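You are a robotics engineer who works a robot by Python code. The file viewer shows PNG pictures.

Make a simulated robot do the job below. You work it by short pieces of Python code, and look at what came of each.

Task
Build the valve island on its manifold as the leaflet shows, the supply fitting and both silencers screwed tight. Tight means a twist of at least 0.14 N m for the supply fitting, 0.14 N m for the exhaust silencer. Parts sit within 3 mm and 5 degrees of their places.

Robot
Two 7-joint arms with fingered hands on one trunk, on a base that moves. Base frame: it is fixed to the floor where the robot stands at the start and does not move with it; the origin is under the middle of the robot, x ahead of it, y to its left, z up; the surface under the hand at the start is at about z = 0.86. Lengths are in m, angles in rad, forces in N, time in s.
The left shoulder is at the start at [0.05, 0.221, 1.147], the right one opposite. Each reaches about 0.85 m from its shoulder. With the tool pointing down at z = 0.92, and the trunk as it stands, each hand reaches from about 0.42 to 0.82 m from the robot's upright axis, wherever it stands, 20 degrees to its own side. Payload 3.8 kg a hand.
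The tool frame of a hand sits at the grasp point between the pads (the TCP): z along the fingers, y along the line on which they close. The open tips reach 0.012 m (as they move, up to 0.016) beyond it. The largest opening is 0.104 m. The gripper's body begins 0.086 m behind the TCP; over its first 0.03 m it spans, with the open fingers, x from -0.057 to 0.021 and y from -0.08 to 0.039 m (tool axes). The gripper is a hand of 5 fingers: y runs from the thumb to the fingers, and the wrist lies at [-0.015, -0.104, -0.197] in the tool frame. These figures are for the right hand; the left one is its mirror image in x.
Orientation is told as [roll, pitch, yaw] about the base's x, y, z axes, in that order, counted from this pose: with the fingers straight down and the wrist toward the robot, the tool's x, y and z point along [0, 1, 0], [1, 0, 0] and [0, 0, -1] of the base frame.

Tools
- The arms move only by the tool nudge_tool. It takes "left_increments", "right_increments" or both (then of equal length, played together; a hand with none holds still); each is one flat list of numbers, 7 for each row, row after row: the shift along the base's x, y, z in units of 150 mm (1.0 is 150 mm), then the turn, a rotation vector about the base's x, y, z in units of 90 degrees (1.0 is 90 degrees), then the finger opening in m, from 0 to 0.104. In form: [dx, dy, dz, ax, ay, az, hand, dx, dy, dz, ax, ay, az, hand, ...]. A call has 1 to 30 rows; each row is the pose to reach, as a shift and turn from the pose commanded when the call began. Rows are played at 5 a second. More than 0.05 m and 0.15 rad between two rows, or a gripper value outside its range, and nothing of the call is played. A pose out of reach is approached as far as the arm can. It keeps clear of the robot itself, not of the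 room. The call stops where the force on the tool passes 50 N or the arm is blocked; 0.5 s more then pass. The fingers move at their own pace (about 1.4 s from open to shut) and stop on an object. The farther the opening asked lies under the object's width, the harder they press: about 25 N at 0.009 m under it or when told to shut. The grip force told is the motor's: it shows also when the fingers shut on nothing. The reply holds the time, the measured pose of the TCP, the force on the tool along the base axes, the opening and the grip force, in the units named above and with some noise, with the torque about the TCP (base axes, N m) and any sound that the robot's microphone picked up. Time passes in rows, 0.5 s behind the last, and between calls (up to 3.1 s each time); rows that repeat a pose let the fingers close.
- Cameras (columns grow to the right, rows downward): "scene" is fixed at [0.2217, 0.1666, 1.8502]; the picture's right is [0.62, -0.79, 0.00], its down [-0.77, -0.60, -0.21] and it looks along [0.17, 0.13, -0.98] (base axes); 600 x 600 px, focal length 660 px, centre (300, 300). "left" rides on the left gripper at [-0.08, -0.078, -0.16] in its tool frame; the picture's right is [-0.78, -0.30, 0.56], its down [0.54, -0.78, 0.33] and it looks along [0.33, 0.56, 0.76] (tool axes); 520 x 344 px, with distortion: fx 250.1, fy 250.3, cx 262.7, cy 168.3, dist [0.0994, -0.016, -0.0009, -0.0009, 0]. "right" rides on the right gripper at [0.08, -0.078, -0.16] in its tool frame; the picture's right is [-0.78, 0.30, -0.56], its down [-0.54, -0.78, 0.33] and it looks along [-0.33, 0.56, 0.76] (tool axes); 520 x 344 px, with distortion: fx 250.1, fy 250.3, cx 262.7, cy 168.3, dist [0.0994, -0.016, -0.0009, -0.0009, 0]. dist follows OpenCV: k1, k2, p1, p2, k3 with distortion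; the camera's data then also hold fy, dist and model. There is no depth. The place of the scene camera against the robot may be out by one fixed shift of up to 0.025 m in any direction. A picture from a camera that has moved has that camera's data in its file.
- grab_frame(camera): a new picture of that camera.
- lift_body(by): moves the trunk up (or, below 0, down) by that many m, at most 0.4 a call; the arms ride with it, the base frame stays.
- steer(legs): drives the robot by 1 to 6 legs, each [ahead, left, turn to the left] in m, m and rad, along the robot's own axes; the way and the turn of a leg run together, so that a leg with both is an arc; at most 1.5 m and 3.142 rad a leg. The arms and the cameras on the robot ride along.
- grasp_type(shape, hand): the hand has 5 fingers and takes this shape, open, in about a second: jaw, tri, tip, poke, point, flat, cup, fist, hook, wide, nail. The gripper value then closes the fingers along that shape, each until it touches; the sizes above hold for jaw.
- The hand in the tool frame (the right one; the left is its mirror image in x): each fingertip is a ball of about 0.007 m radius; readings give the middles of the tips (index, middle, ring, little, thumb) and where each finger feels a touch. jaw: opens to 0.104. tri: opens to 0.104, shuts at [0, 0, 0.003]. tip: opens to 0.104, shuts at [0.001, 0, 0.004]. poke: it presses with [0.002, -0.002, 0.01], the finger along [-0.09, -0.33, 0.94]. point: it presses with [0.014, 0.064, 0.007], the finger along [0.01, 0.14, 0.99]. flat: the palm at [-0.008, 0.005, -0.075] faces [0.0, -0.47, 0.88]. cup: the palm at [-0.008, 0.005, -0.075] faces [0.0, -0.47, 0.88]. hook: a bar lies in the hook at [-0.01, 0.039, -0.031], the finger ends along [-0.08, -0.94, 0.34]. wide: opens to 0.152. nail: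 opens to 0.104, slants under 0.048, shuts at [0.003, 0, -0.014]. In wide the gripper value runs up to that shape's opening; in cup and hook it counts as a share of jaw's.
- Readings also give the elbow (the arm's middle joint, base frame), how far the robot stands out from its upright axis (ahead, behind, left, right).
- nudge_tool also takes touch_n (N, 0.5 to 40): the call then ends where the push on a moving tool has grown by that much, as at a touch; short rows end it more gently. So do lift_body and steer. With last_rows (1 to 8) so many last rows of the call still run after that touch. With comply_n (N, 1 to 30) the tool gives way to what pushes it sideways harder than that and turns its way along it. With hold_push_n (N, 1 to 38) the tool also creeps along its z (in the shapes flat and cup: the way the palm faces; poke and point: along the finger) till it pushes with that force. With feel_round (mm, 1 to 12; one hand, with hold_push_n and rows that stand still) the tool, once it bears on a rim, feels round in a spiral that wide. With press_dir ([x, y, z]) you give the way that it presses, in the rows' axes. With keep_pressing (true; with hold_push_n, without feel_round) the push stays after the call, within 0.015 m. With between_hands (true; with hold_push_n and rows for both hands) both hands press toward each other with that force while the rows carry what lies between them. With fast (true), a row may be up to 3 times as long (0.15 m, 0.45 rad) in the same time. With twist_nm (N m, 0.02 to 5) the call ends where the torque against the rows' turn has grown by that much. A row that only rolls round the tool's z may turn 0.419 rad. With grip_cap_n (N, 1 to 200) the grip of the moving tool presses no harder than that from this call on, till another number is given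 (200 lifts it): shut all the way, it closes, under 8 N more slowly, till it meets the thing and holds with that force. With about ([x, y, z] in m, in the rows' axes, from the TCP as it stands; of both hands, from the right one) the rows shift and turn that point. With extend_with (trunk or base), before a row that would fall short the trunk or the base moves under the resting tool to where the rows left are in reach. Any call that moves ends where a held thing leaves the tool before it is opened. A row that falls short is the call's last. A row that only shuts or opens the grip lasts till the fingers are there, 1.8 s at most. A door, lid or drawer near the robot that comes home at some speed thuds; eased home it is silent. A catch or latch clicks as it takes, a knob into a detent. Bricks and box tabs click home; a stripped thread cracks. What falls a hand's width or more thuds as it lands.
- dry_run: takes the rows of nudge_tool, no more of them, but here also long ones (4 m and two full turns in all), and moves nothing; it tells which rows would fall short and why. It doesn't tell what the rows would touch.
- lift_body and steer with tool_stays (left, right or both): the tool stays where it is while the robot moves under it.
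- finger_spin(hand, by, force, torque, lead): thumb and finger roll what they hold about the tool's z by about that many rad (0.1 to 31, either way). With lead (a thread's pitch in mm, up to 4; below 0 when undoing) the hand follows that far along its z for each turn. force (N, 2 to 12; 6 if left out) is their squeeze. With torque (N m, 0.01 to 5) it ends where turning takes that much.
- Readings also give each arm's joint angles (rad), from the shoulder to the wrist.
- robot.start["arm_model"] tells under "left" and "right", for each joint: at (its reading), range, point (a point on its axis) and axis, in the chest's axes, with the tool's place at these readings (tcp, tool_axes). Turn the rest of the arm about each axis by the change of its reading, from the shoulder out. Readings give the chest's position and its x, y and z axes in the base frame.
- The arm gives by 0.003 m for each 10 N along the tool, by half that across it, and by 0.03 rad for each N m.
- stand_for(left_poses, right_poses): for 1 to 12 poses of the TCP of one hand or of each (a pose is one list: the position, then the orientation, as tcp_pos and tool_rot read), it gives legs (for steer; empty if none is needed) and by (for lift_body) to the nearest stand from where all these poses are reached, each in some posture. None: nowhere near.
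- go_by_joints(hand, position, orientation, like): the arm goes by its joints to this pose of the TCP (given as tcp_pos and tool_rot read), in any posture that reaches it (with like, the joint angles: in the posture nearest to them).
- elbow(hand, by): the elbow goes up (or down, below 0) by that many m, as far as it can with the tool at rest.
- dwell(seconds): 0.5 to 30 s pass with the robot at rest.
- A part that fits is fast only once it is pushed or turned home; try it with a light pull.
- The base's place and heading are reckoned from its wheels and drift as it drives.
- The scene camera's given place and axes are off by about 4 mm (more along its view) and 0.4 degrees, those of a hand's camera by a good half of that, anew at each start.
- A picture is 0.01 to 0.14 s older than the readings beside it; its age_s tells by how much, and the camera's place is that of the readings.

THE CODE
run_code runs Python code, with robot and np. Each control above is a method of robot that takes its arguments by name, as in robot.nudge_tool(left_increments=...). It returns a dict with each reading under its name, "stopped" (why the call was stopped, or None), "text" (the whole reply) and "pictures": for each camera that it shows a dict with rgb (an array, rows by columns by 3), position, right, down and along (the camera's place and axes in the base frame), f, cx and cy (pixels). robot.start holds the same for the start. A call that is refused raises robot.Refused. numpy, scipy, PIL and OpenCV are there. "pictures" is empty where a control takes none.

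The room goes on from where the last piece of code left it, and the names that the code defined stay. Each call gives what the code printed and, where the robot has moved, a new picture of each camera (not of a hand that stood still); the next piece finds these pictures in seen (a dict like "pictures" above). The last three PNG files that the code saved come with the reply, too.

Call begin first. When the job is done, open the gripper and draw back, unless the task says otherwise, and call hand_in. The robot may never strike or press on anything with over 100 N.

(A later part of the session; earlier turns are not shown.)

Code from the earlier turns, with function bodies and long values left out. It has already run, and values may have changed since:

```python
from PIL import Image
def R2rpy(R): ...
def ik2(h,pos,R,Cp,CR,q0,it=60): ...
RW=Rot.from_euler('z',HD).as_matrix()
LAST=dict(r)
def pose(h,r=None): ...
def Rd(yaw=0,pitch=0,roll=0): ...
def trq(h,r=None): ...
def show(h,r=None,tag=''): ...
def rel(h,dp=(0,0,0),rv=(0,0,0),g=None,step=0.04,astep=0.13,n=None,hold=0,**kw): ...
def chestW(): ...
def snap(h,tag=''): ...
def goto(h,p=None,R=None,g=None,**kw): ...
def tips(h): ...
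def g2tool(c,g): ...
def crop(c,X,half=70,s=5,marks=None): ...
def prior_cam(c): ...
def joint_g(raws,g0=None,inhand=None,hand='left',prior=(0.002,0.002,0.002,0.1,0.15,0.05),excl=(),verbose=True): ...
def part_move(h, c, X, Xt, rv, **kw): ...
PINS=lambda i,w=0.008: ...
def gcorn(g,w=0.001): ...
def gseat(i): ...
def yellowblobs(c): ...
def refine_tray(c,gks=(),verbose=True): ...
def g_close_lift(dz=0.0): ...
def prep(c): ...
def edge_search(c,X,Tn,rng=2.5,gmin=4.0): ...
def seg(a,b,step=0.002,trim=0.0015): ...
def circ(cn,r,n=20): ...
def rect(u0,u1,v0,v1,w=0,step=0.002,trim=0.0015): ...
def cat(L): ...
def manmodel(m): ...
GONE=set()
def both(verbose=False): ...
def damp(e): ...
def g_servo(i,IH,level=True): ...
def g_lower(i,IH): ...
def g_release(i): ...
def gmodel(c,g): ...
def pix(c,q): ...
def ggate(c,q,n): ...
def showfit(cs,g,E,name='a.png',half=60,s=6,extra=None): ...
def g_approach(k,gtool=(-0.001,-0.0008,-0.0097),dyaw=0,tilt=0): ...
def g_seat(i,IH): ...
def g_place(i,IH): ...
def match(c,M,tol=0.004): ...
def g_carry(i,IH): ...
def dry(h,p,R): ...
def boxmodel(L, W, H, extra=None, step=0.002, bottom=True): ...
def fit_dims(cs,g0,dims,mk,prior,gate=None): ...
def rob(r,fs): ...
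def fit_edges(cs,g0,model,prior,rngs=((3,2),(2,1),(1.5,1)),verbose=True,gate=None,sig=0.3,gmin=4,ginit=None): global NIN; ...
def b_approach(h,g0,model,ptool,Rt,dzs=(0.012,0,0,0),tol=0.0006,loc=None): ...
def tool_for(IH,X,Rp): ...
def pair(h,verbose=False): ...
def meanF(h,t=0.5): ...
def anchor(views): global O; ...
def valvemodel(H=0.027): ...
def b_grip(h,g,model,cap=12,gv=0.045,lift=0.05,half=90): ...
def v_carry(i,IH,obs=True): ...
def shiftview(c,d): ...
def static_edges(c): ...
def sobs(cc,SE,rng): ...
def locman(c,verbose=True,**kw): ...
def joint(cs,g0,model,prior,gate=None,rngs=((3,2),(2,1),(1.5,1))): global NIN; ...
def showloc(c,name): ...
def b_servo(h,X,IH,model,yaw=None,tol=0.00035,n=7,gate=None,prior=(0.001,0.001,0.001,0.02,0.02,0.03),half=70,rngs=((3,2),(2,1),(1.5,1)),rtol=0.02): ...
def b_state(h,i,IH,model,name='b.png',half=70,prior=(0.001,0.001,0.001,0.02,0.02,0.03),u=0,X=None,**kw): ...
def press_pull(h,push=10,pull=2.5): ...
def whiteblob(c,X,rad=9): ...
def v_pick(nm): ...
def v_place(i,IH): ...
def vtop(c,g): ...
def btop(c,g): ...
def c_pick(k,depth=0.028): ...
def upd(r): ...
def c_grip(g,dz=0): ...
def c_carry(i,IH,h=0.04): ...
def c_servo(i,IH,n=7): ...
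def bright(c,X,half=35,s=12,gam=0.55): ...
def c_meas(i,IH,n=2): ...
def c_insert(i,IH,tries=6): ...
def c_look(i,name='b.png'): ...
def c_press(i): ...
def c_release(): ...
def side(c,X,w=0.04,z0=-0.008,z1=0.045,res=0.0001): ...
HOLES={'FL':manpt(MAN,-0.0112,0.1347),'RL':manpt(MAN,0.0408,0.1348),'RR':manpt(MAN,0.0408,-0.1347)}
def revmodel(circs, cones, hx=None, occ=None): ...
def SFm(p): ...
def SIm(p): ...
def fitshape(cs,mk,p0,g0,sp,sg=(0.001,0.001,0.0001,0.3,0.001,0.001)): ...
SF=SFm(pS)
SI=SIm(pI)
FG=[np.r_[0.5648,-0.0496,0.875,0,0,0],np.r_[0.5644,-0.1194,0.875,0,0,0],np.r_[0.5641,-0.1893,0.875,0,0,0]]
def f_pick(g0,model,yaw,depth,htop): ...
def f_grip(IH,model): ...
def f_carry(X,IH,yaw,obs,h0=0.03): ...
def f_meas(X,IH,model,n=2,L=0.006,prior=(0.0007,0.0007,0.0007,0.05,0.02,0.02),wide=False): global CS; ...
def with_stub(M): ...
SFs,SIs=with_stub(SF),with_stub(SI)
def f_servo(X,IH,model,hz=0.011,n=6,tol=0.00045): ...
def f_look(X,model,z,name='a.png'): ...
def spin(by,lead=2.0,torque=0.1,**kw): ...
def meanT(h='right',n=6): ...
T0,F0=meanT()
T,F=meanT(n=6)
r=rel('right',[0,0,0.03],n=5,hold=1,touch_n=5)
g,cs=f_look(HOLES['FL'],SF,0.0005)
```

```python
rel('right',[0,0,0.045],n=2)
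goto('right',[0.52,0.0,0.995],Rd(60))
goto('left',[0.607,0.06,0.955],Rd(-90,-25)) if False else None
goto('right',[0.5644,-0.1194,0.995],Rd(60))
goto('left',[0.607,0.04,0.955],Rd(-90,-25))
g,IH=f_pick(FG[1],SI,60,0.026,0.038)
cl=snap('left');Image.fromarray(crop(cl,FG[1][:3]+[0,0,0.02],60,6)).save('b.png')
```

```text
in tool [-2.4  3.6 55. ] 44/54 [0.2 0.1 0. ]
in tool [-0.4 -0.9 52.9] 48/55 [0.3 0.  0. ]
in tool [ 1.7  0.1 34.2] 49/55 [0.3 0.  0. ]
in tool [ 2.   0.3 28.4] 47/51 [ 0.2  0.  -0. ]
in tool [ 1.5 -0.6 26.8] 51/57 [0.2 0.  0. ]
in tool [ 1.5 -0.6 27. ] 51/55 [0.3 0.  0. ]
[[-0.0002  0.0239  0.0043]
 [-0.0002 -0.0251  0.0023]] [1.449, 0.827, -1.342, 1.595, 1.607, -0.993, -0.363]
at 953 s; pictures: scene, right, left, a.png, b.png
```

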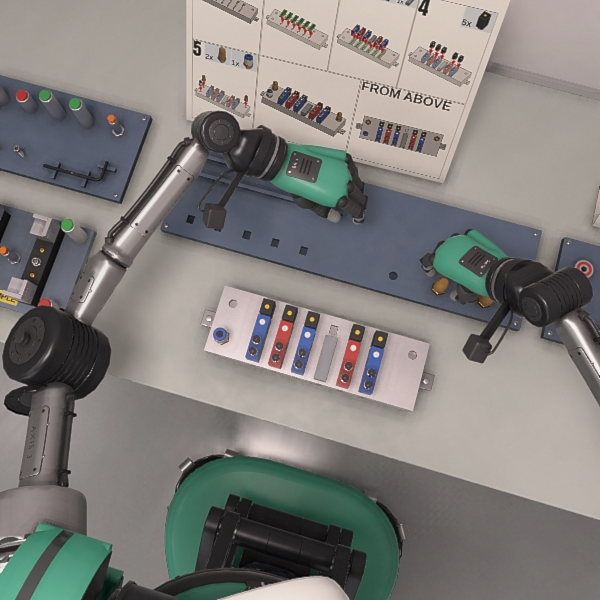

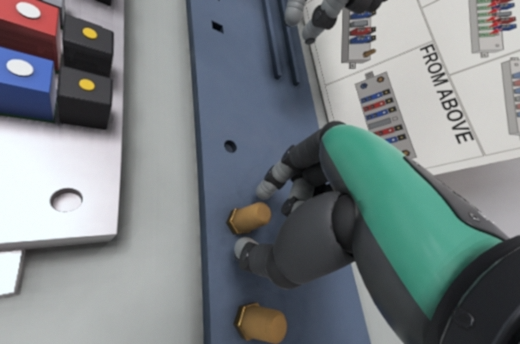

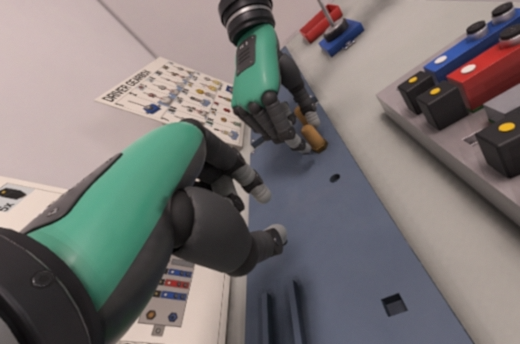

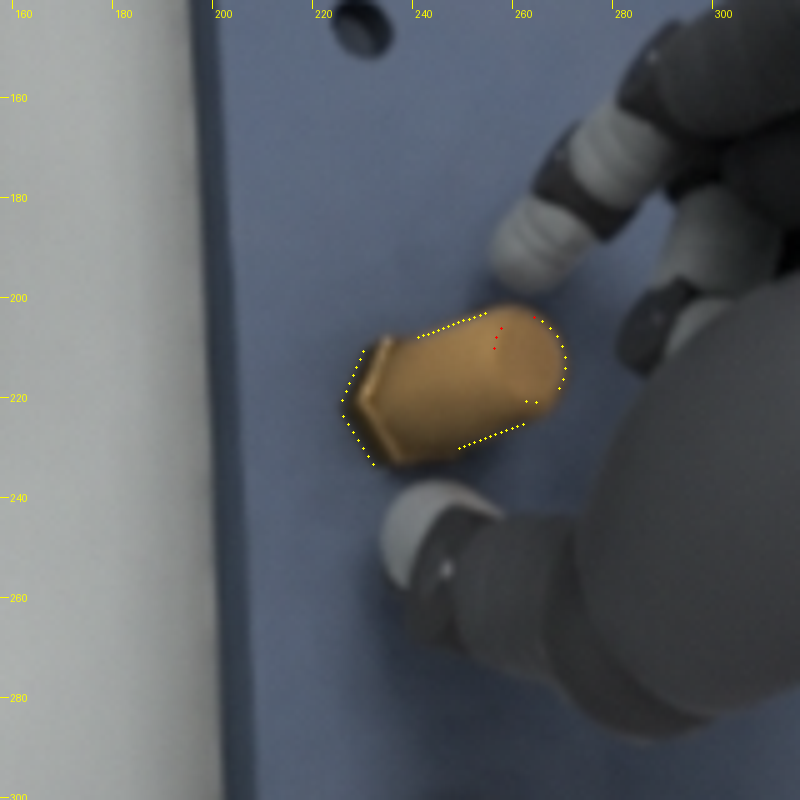

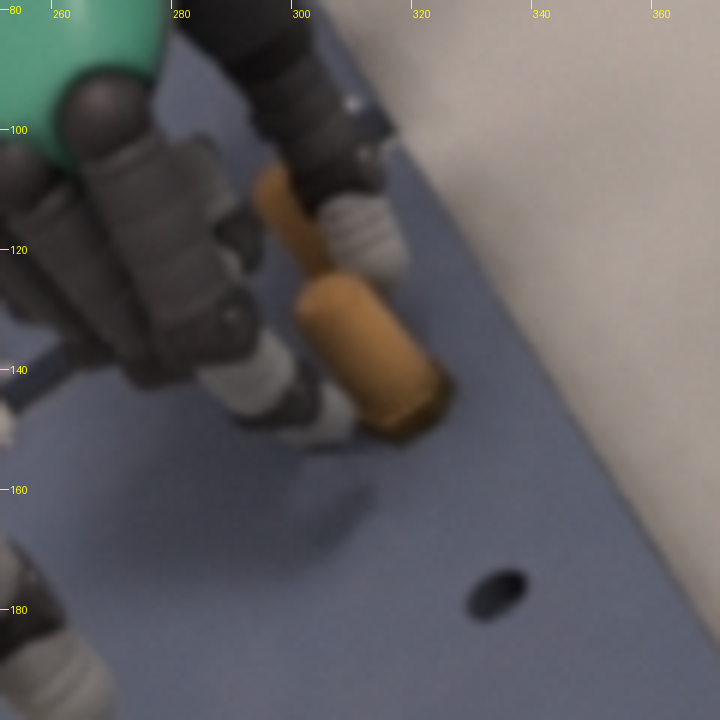

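```python
def f_centre(g0,model,pt=(0.0002,-0.0004),n=4,tol=0.0006,prior=(0.0004,0.0004,0.0001,0.1,0.002,0.002)):
    for k in range(n):
        c=locman(snap('right'),False);g,E,cs=joint([c],g0,model,prior);c=cs[0];t=g2tool(c,g)[0];print('in tool',(t*1000).round(1),NIN)
        d=np.r_[t[:2]-pt,0]
        if np.abs(d).max()<tol or k==n-1: break
        rel('right',c['tR']@(d*0.6)*[1,1,0],n=1,hold=2)
    return g,g2tool(c,g)
g,IH=f_centre(FG[1],SI)
IH,ok=f_grip(IH,SI);print(ok)
```

```text
in tool [ 1.5 -0.6 27. ] 52/55
in tool [ 0.5 -0.8 26.3] 49/60
 right p [ 0.5666 -0.1182  0.9022] rpy [-0.1 -0.1 60. ] F [ 0.2  1.  -0.1] T [-0.01 -0.04  0.  ] gap 0.0129 gf 7.2 stop: None [('right_touch', [[0.0008, 0.007, 0.0046], None, None, None, [0.0011, -0.0108, 0.0023]])]
[[ 0.0011  0.0113  0.0036]
 [-0.0005 -0.0168  0.0026]]
 right p [ 0.5649 -0.1187  0.9152] rpy [-0.1 -0.1 60. ] F [ 0.1 -0.9 -0.9] T [-0.01  0.   -0.04] gap 0.0128 gf 7.5 stop: None [('right_touch', [[0.0011, 0.0074, 0.0039], None, None, None, [0.0008, -0.0112, 0.003]])]
 right p [ 0.5646 -0.1198  0.936 ] rpy [-0.1  0.1 60. ] F [0.1 0.7 0.4] T [-0.01  0.01  0.  ] gap 0.0115 gf 7.1 stop: None [('right_touch', [[0.001, 0.0074, 0.0046], None, None, None, [0.0016, -0.0109, 0.0029]])]
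left edges 122 / 146 shift [ 0.2 -0.1 -0.2 -0.4  0.7  0.1]
right edges 115 / 145 shift [ 0.   0.7 -1.  -1.  -0.4  0.3]
[ 1.3 -2.2 27. ] [-0.2 -0.1 -0.1] 66/80
True
at 959 s; pictures: scene, right, a.png
```

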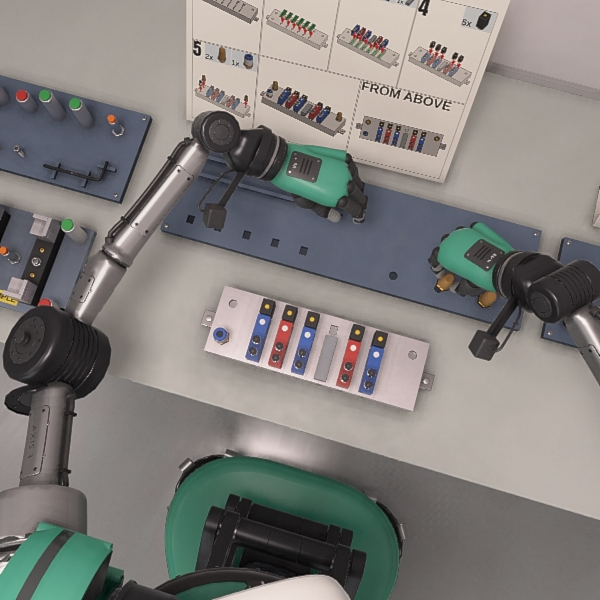

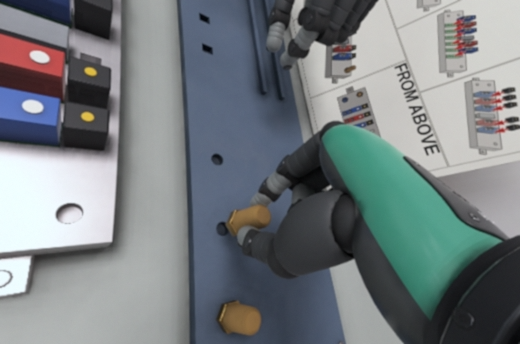

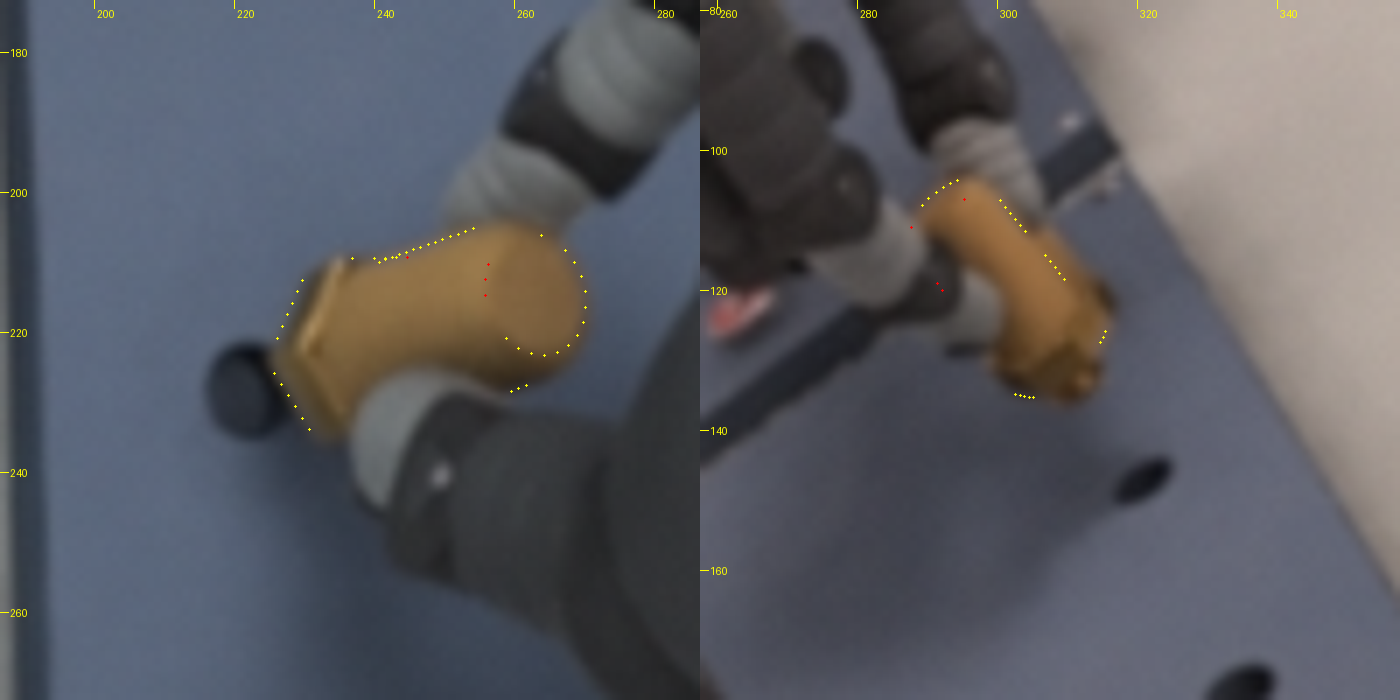

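```python
f_carry(HOLES['RL'],IH,60,HOLES['RL']+[0.145,0.08,0.05],0.02)
o,IH,g=f_meas(HOLES['RL'],IH,SIs,wide=True,L=0.008)
o,IH,g=f_servo(HOLES['RL'],IH,SIs);show('right');print(LAST.get('right_touch'))
```

```text
right p [0.4572 0.1658 0.94  ] rpy [ 0.2 -0.3 60. ] F [-0.4  0.1  0.4] T [ 0.01 -0.01  0.02] gap 0.0115 gf 7.2 stop: None [('right_touch', [[0.0009, 0.007, 0.0054], None, None, None, [0.0003, -0.0113, 0.0026]])]
[1.635, 0.211, -1.51, 1.653, 1.229, -1.023, 0.459]
  stub off [ 0.33 -2.25 20.25] fix tilt [-0.3  0.2] yaw 3.7 62/80 inhand [ 0.8 -1.9 26.4]
  stub off [ 0.47 -2.25 20.32] fix tilt [-0.2  0.4] yaw 5.4 58/78 inhand [ 0.7 -1.9 26.4]
  stub off [-0.08 -0.47 10.28] fix tilt [-0.5  0.2] yaw 2.5 60/74 inhand [ 0.7 -1.8 26.7]
  stub off [ 0.35 -0.21 10.65] fix tilt [-0.5  0.2] yaw 2.3 55/76 inhand [ 0.7 -1.8 26.7]
 right p [0.4562 0.1653 0.9309] rpy [ 0.2 -0.3 60. ] F [-0.5  0.  -0.5] T [-0.02  0.04  0.03] gap 0.0115 gf 7.4 stop: None 
[[0.0011, 0.0074, 0.0047], None, None, None, [0.0013, -0.0108, 0.0027]]
at 969 s; pictures: scene, right, left, a.png
```

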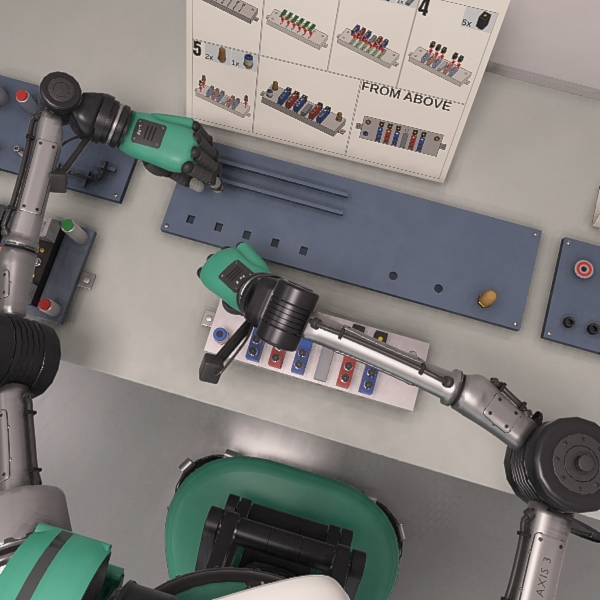

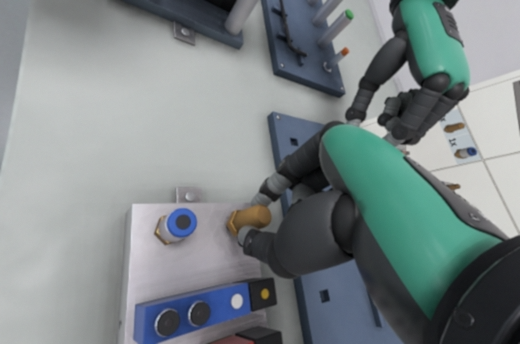

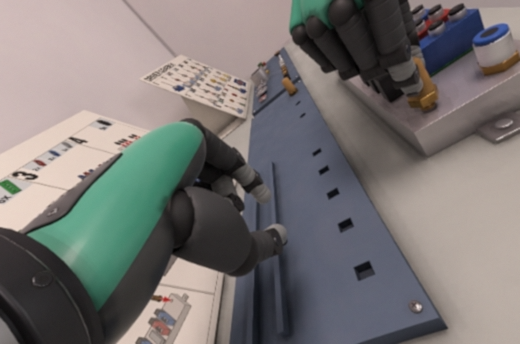

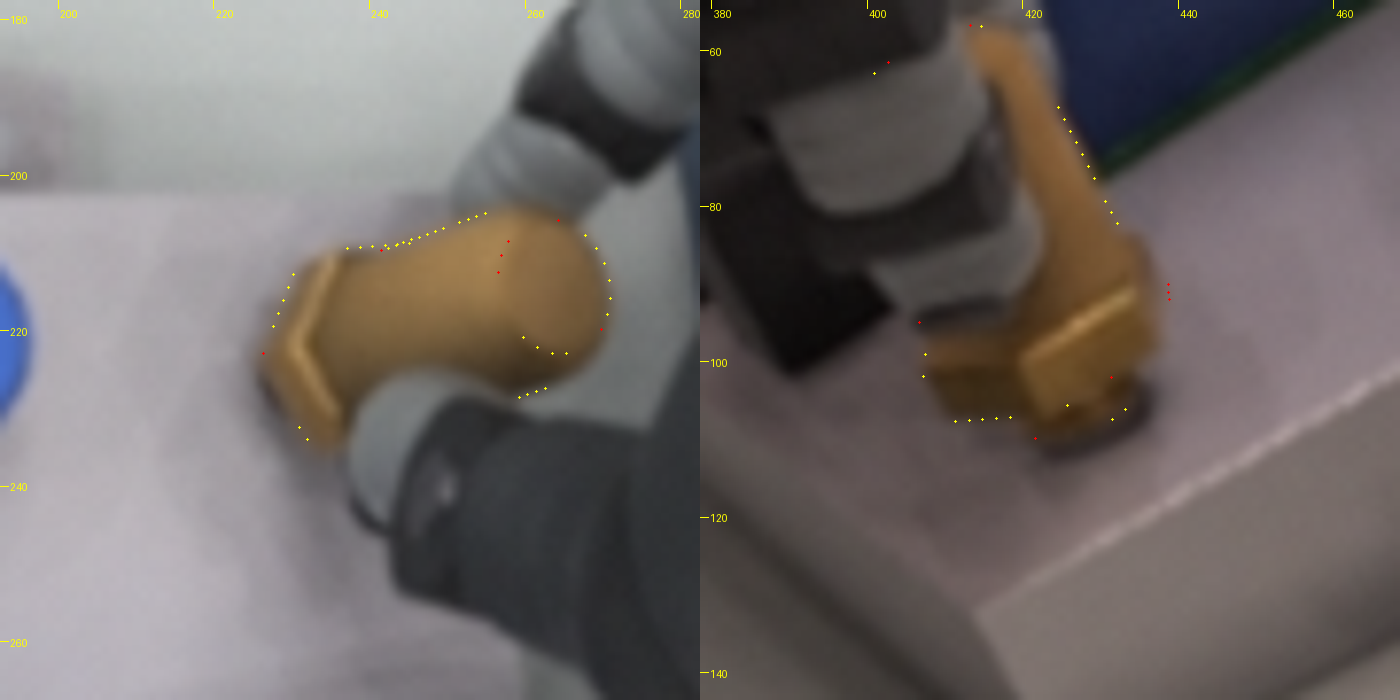

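```python
r=rel('right',[0,0,-0.009],n=11,touch_n=2.5);show('right',r)
o,IH,g=f_meas(HOLES['RL'],IH,SI,L=0.008);print(meanF('right'))
Image.fromarray(np.hstack([side(CS[1],HOLES['RL'],z0=-0.012,z1=0.05),side(CS[0],HOLES['RL'],z0=-0.012,z1=0.05)])).save('b.png')
```

```text
right p [0.4561 0.1669 0.9251] rpy [ 0.2 -0.3 60. ] F [-0.7 -0.8  1.1] T [-0.03  0.    0.04] gap 0.0116 gf 7.0 stop: stopped in row 8 (right hand): the force on the tool changed by as much as was asked; the commanded pose now lies on the row's line, as far along as the tool got [('right_touch', [[0.0011, 0.0067, 0.0033], None, None, None, [0.0018, -0.011, 0.0035]])]
  stub off [-0.01  0.16  6.21] fix tilt [-0.  -0.4] yaw 1.7 59/79 inhand [ 0.8 -2.3 26.3]
[-0.0151 -0.4141  1.72  ]
at 971 s; pictures: scene, right, a.png, b.png
```

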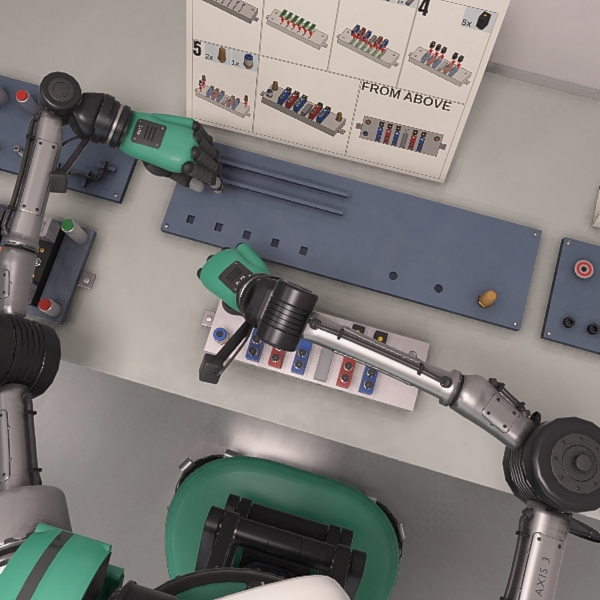

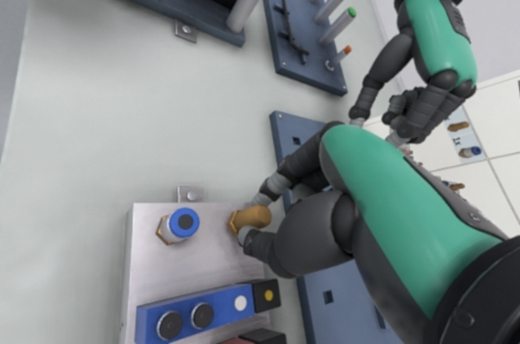

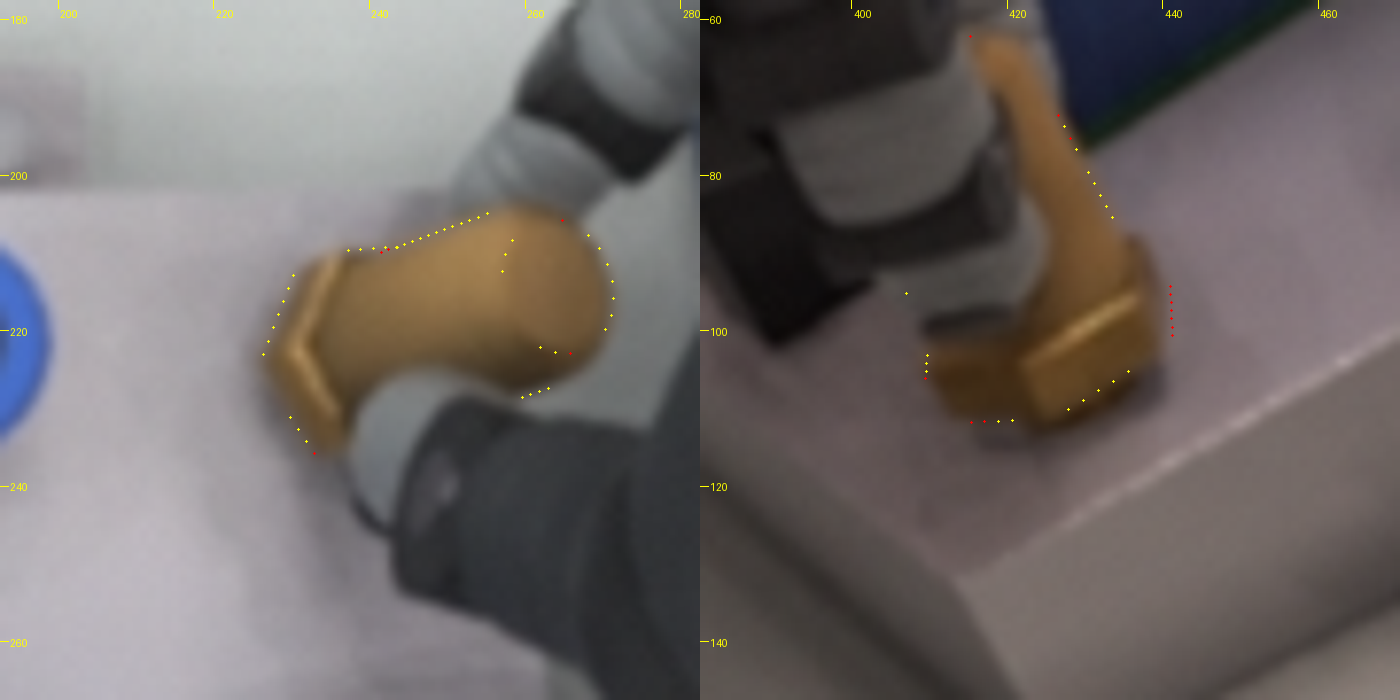

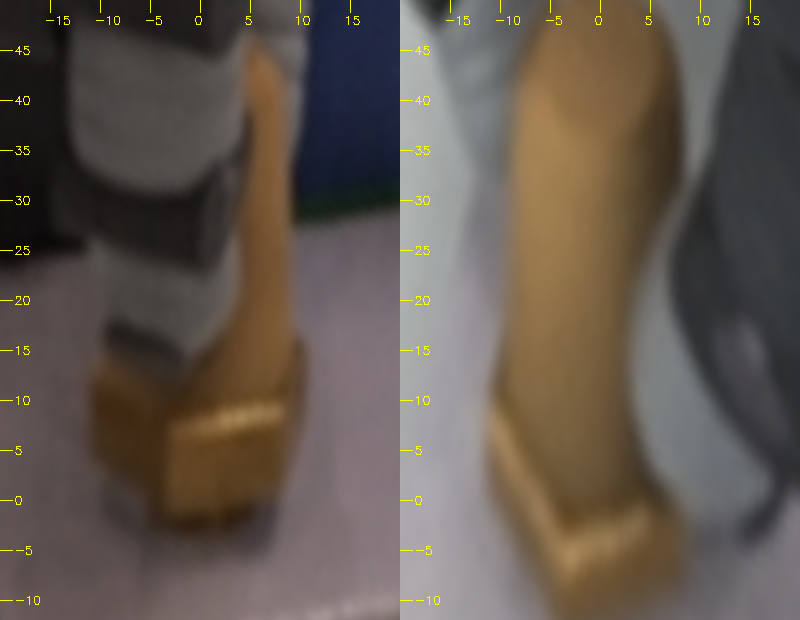

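```python
GONE.add(7)
r=spin(3.0,lead=2.5,torque=0.1)
g,cs=f_look(HOLES['RL'],SI,0.005)
```

```text
['time_s: 982.2', 'fingers rolled: 3.019', 'strokes: 5']
 right p [0.4563 0.1665 0.9241] rpy [ 0.2 -0.3 60. ] F [-0.4  0.3 -0.8] T [0.01 0.01 0.02] gap 0.0163 gf 0.0 stop: None []
  part [-0.04 -0.01  5.44] [ 4.   0.2 -0.4] 65/88 in tool [ 0.5 -2.7 25.8]
at 982 s; pictures: scene, right, a.png
```

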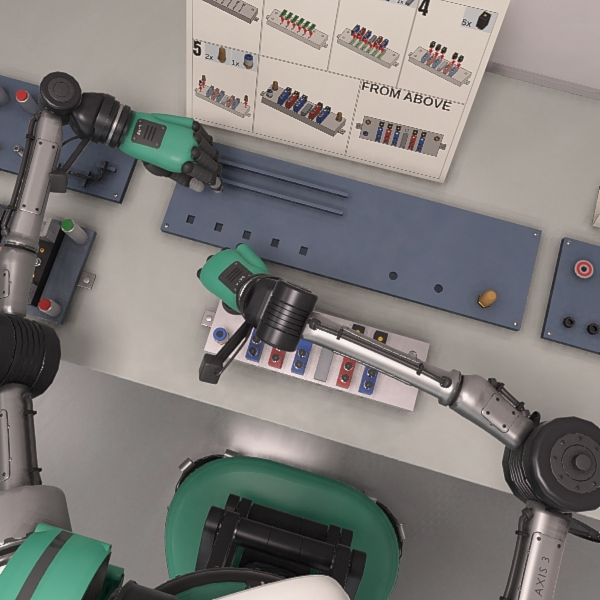

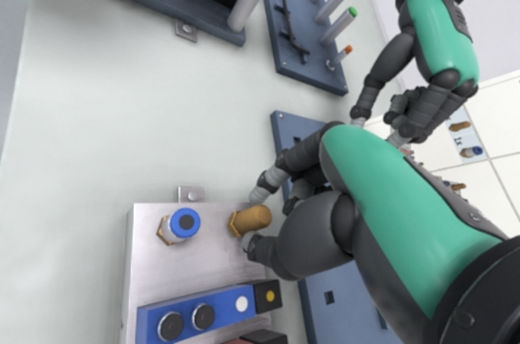

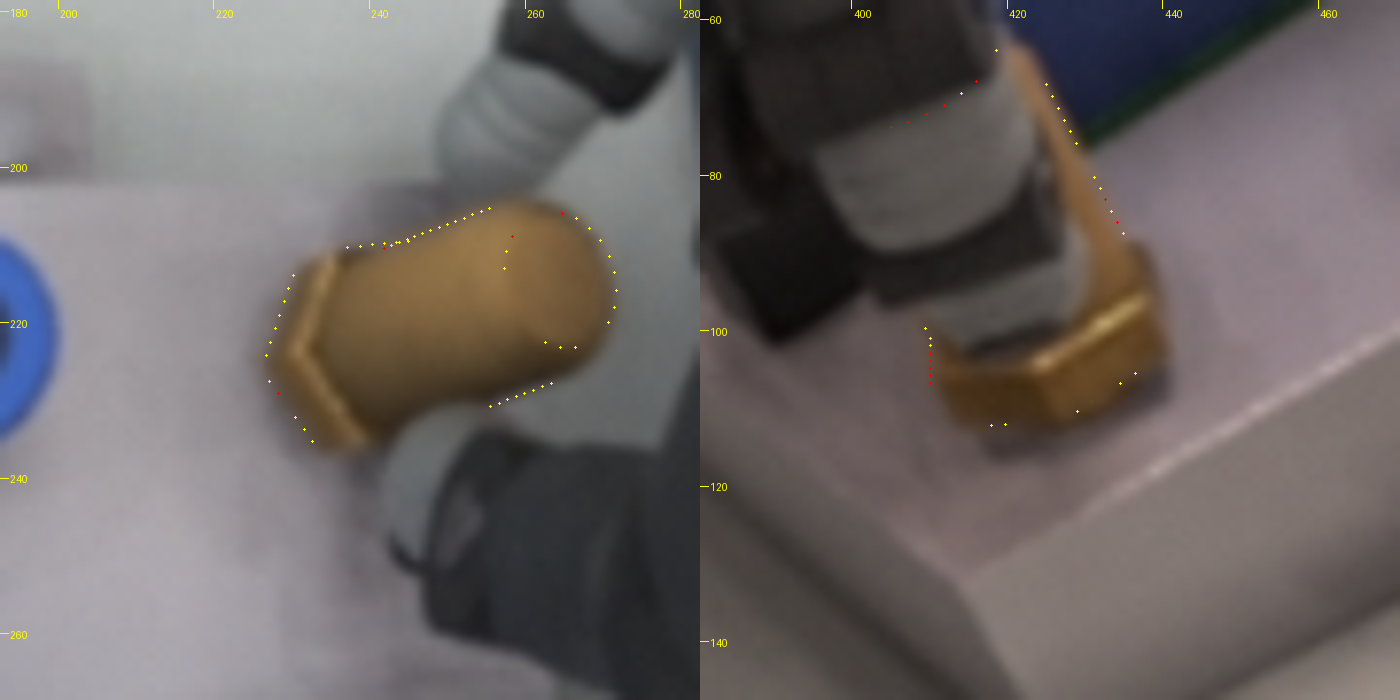

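```python
rel('right',g=0.026,n=1,hold=2)
g,IH=f_centre(g,SI,pt=(0.0002,-0.0007),tol=0.0007,prior=(0.0003,0.0003,0.0003,0.1,0.002,0.002))
r=spin(12.5,lead=2.5,torque=0.1)
g,cs=f_look(HOLES['RL'],SI,0.001)
```

```text
in tool [ 0.5 -2.6 25.9] 54/60
in tool [ 0.7 -1.5 25.6] 51/59
in tool [ 0.1 -1.  26.2] 54/59
['time_s: 1034.8', 'fingers rolled: 12.497', 'strokes: 17']
 right p [0.4566 0.1668 0.9198] rpy [ 0.5  0.1 34.9] F [-0.8  0.7  0.1] T [-0.01  0.01  0.04] gap 0.0233 gf 0.0 stop: None []
  part [0.25 0.01 0.9 ] [16.3 -0.1 -0.2] 77/95 in tool [-0.1 -1.4 25.4]
at 1035 s; pictures: scene, right, a.png
```

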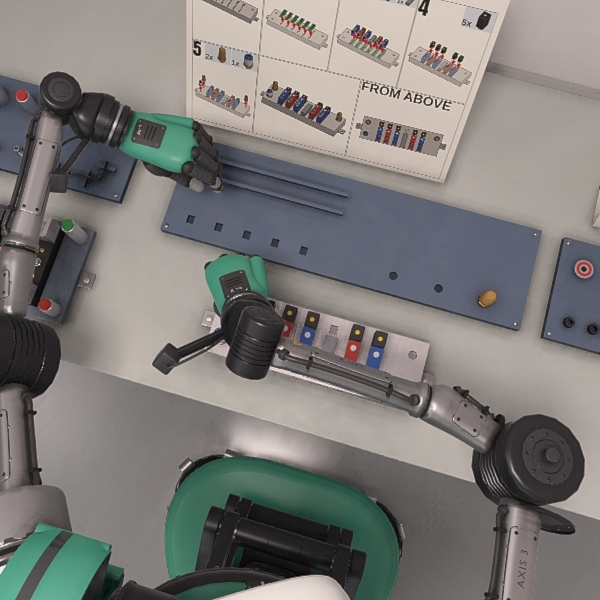

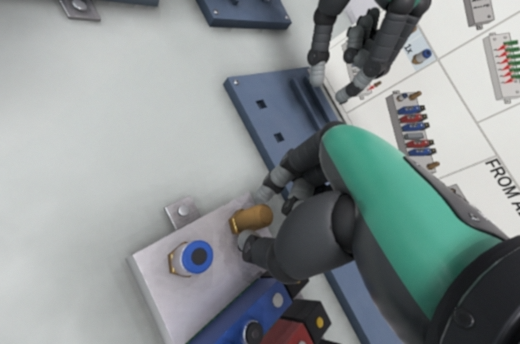

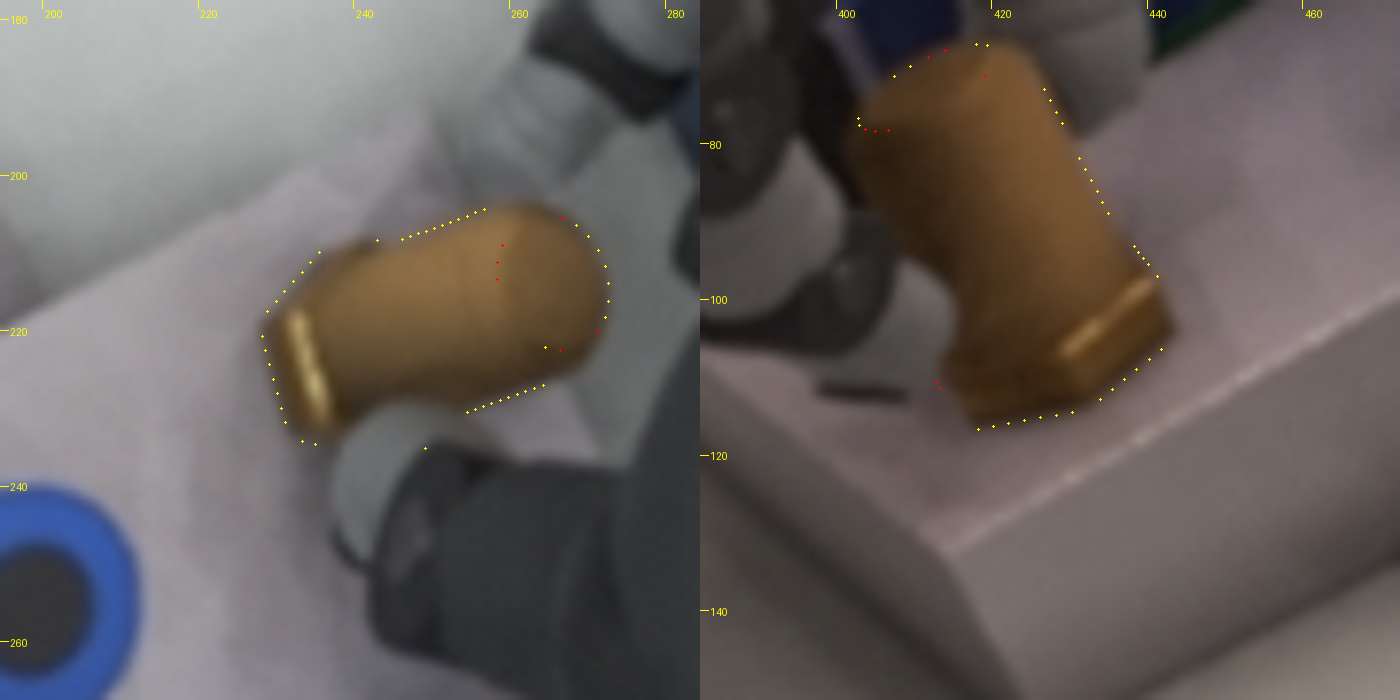

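```python
def f_tighten(X,model,yaw0,target=0.195,nmax=9):
    rel('right',g=0.028,n=1,hold=2)
    p,R=pose('right');y=np.degrees(R2rpy(R))[2]
    rel('right',rv=[0,0,np.radians(yaw0-y)],hold=1,touch_n=4)
    g,cs=f_look(X,model,0.0007)
    g,IH=f_centre(g,model,pt=(0.0002,-0.0009),tol=0.0007,prior=(0.0003,0.0003,0.0003,0.1,0.002,0.002))
    r=rel('right',g=0.0,n=1,hold=3,grip_cap_n=200);show('right',r)
    for k in range(nmax):
        r=rel('right',rv=[0,0,-0.06],n=3,hold=1,twist_nm=0.15);T1=trq('right',r)[2];T,F=meanT(n=4)
        print(k,'yaw %.1f'%np.degrees(R2rpy(pose('right')[1]))[2],'T first %.2f mean'%T1,T.round(3),F.round(1),r['right_finger_gap'],r['stopped'],r.get('heard'))
        if T[2]>target or r['stopped'] or r.get('heard') or np.abs(F).max()>8: break
    g,cs=f_look(X,model,0.0005,'b.png');print(LAST.get('right_touch'))
    return g
g=f_tighten(HOLES['RL'],SI,65,target=0.185,nmax=6)
```

```text
part [ 0.26 -0.01  1.03] [17.2  0.1 -0.3] 85/99 in tool [ 0.6 -0.9 25.7]
in tool [ 0.6 -0.9 25.7] 52/58
 right p [0.4567 0.167  0.9198] rpy [ 0.8 -0.3 65. ] F [ 0.1  0.9 -0.1] T [-0.01  0.04 -0.03] gap 0.0101 gf 25.1 stop: None [('right_touch', [[0.0009, 0.0082, 0.0039], None, None, None, [0.0001, -0.0103, 0.0032]])]
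0 yaw 61.4 T first 0.01 mean [ 0.013 -0.008 -0.002] [-0.8 -0.1  0.6] 0.01 None None
1 yaw 58.0 T first 0.08 mean [ 0.024 -0.007  0.095] [-1.2 -0.4  0.1] 0.0097 None None
2 yaw 54.7 T first 0.17 mean [0.032 0.006 0.14 ] [-1.6  1.7 -0.1] 0.0096 None None
3 yaw 51.4 T first 0.17 mean [ 0.009 -0.004  0.15 ] [1.7 0.4 1.1] 0.0096 None None
4 yaw 48.0 T first 0.15 mean [ 0.055 -0.003  0.195] [1.3 0.1 0.2] 0.0094 None None
  part [ 0.26 -0.04  0.9 ] [ 9.9 -0.  -0.1] 66/79 in tool [-0.  -1.6 25.6]
[[0.0, 0.0073, 0.0032], None, None, None, [0.0, -0.0099, 0.0023]]
at 1054 s; pictures: scene, right, a.png, b.png
```

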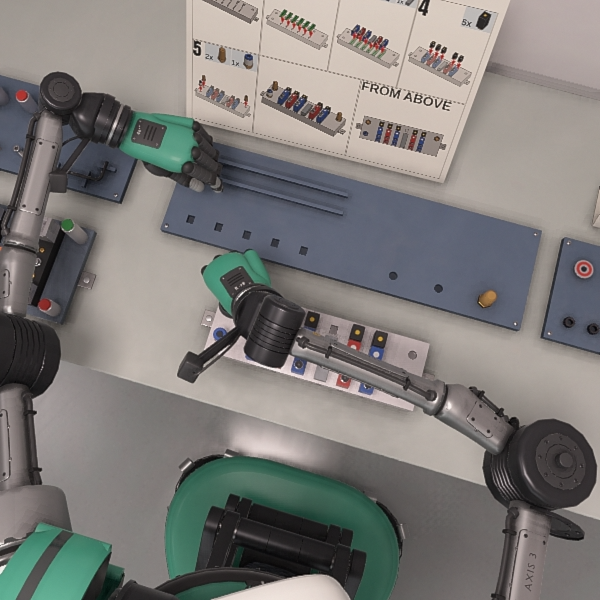

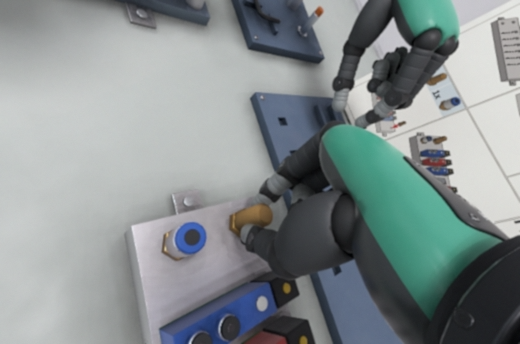

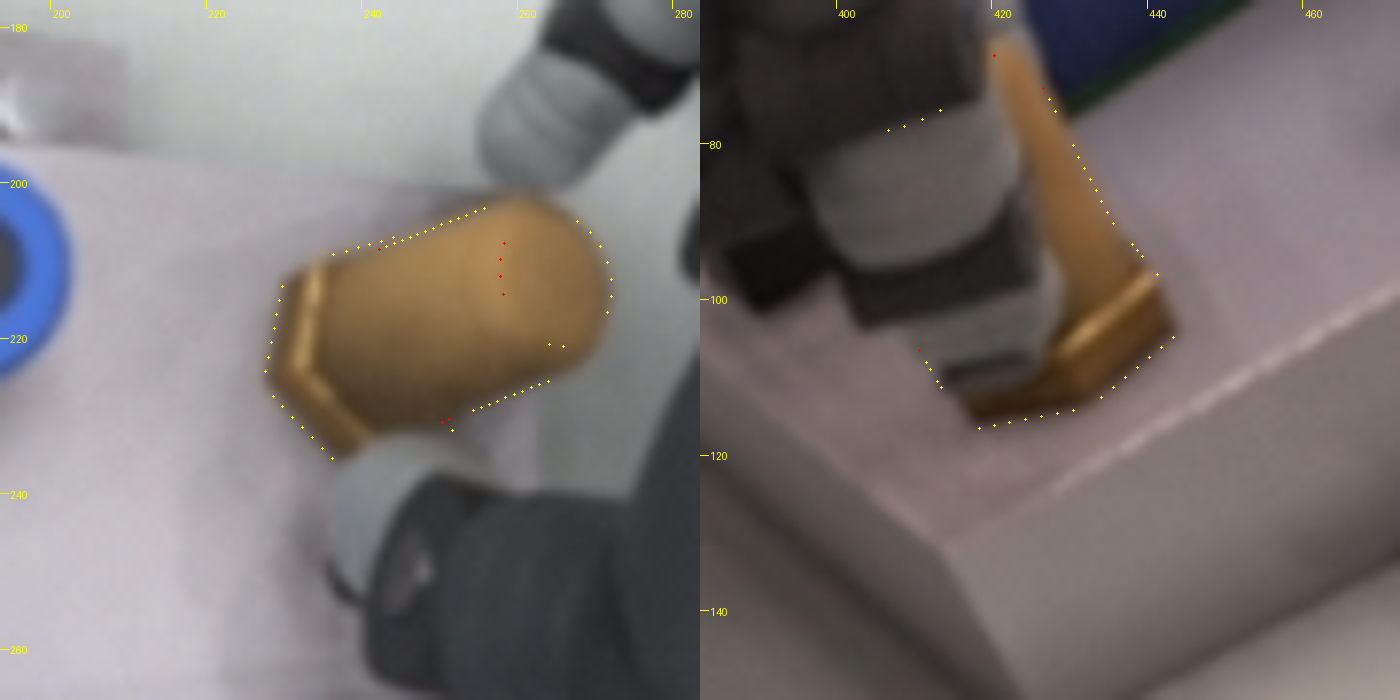

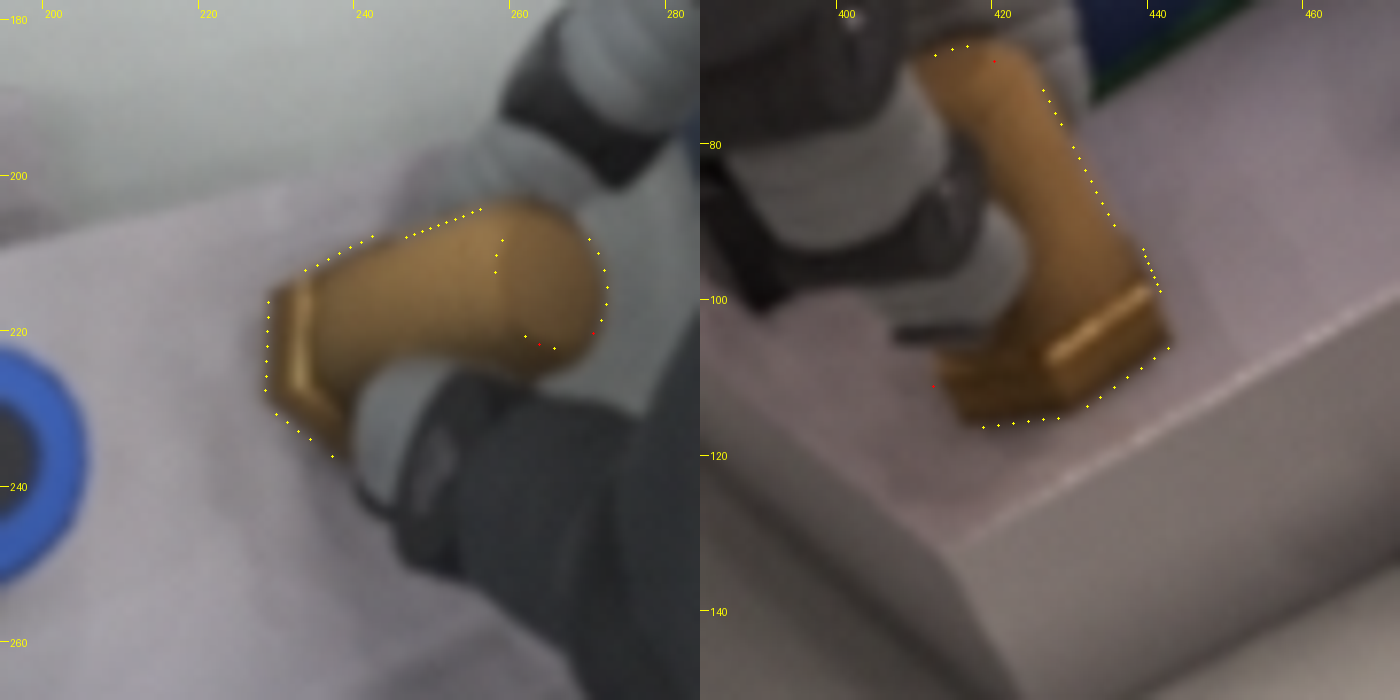

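```python
print(meanT(n=6))
r=rel('right',rv=[0,0,-0.05],n=3,hold=1,twist_nm=0.1);show('right',r);T,F=meanT(n=8);print(T.round(3),F.round(1))
g,cs=f_look(HOLES['RL'],SI,0.0005,'b.png')
r=rel('right',g=0.030,n=1,hold=2);show('right',r)
r=rel('right',[0,0,0.035],n=5,hold=1,touch_n=5);show('right',r)
g,cs=f_look(HOLES['RL'],SI,0.0005);gRL=g.copy()
Cp,CR=chestW()
for yaw in (-30,-15,0,15,30):
    print(yaw,[np.round(ik2('right',p,Rd(yaw),Cp,CR,LAST['right_joint angles'])[1:],3).tolist() for p in (FG[2][:3]+[0,0,0.026],HOLES['RR']+[0,0,0.026],HOLES['RR']+[0,0,0.09])])
```

```text
(array([ 0.0347, -0.0031,  0.19  ]), array([ 0.5064, -0.3986,  0.8933]))
 right p [0.4569 0.1666 0.9199] rpy [ 0.5 -0.2 45.4] F [-1.2  1.2 -0.3] T [0.08 0.   0.24] gap 0.0088 gf 24.6 stop: None [('right_touch', [[0.0, 0.0081, 0.0045], None, None, None, [0.0, -0.0098, 0.0021]])]
[ 0.046 -0.012  0.221] [-1.2  1.5 -0. ]
  part [ 0.26 -0.02  0.9 ] [ 8.4 -0.  -0.2] 67/82 in tool [ 0.4 -1.7 25.7]
 right p [0.4567 0.1665 0.9199] rpy [ 0.3 -0.2 44.9] F [ 0.9 -0.2  0. ] T [ 0.04  0.05 -0.03] gap 0.0303 gf 0.0 stop: None []
 right p [0.4554 0.1668 0.9556] rpy [ 0.3 -0.3 44.9] F [ 0.1  0.4 -0.2] T [-0.03  0.01 -0.02] gap 0.0303 gf 0.0 stop: None []
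  part [0.32 0.06 0.86] [ 8.   0.  -0.2] 97/127 in tool [-0.4 -1.9 61.2]
-30 [[0.0, 0.539], [0.0, 0.342], [0.0, 0.345]]
-15 [[0.0, 0.62], [0.0, 0.274], [0.0, 0.278]]
0 [[0.0, 0.613], [0.0, 0.237], [0.0, 0.241]]
15 [[0.0, 0.643], [0.0, 0.235], [0.0, 0.239]]
30 [[0.0, 0.709], [0.0, 0.268], [0.0, 0.272]]
at 1066 s; pictures: scene, right, b.png, a.png
```

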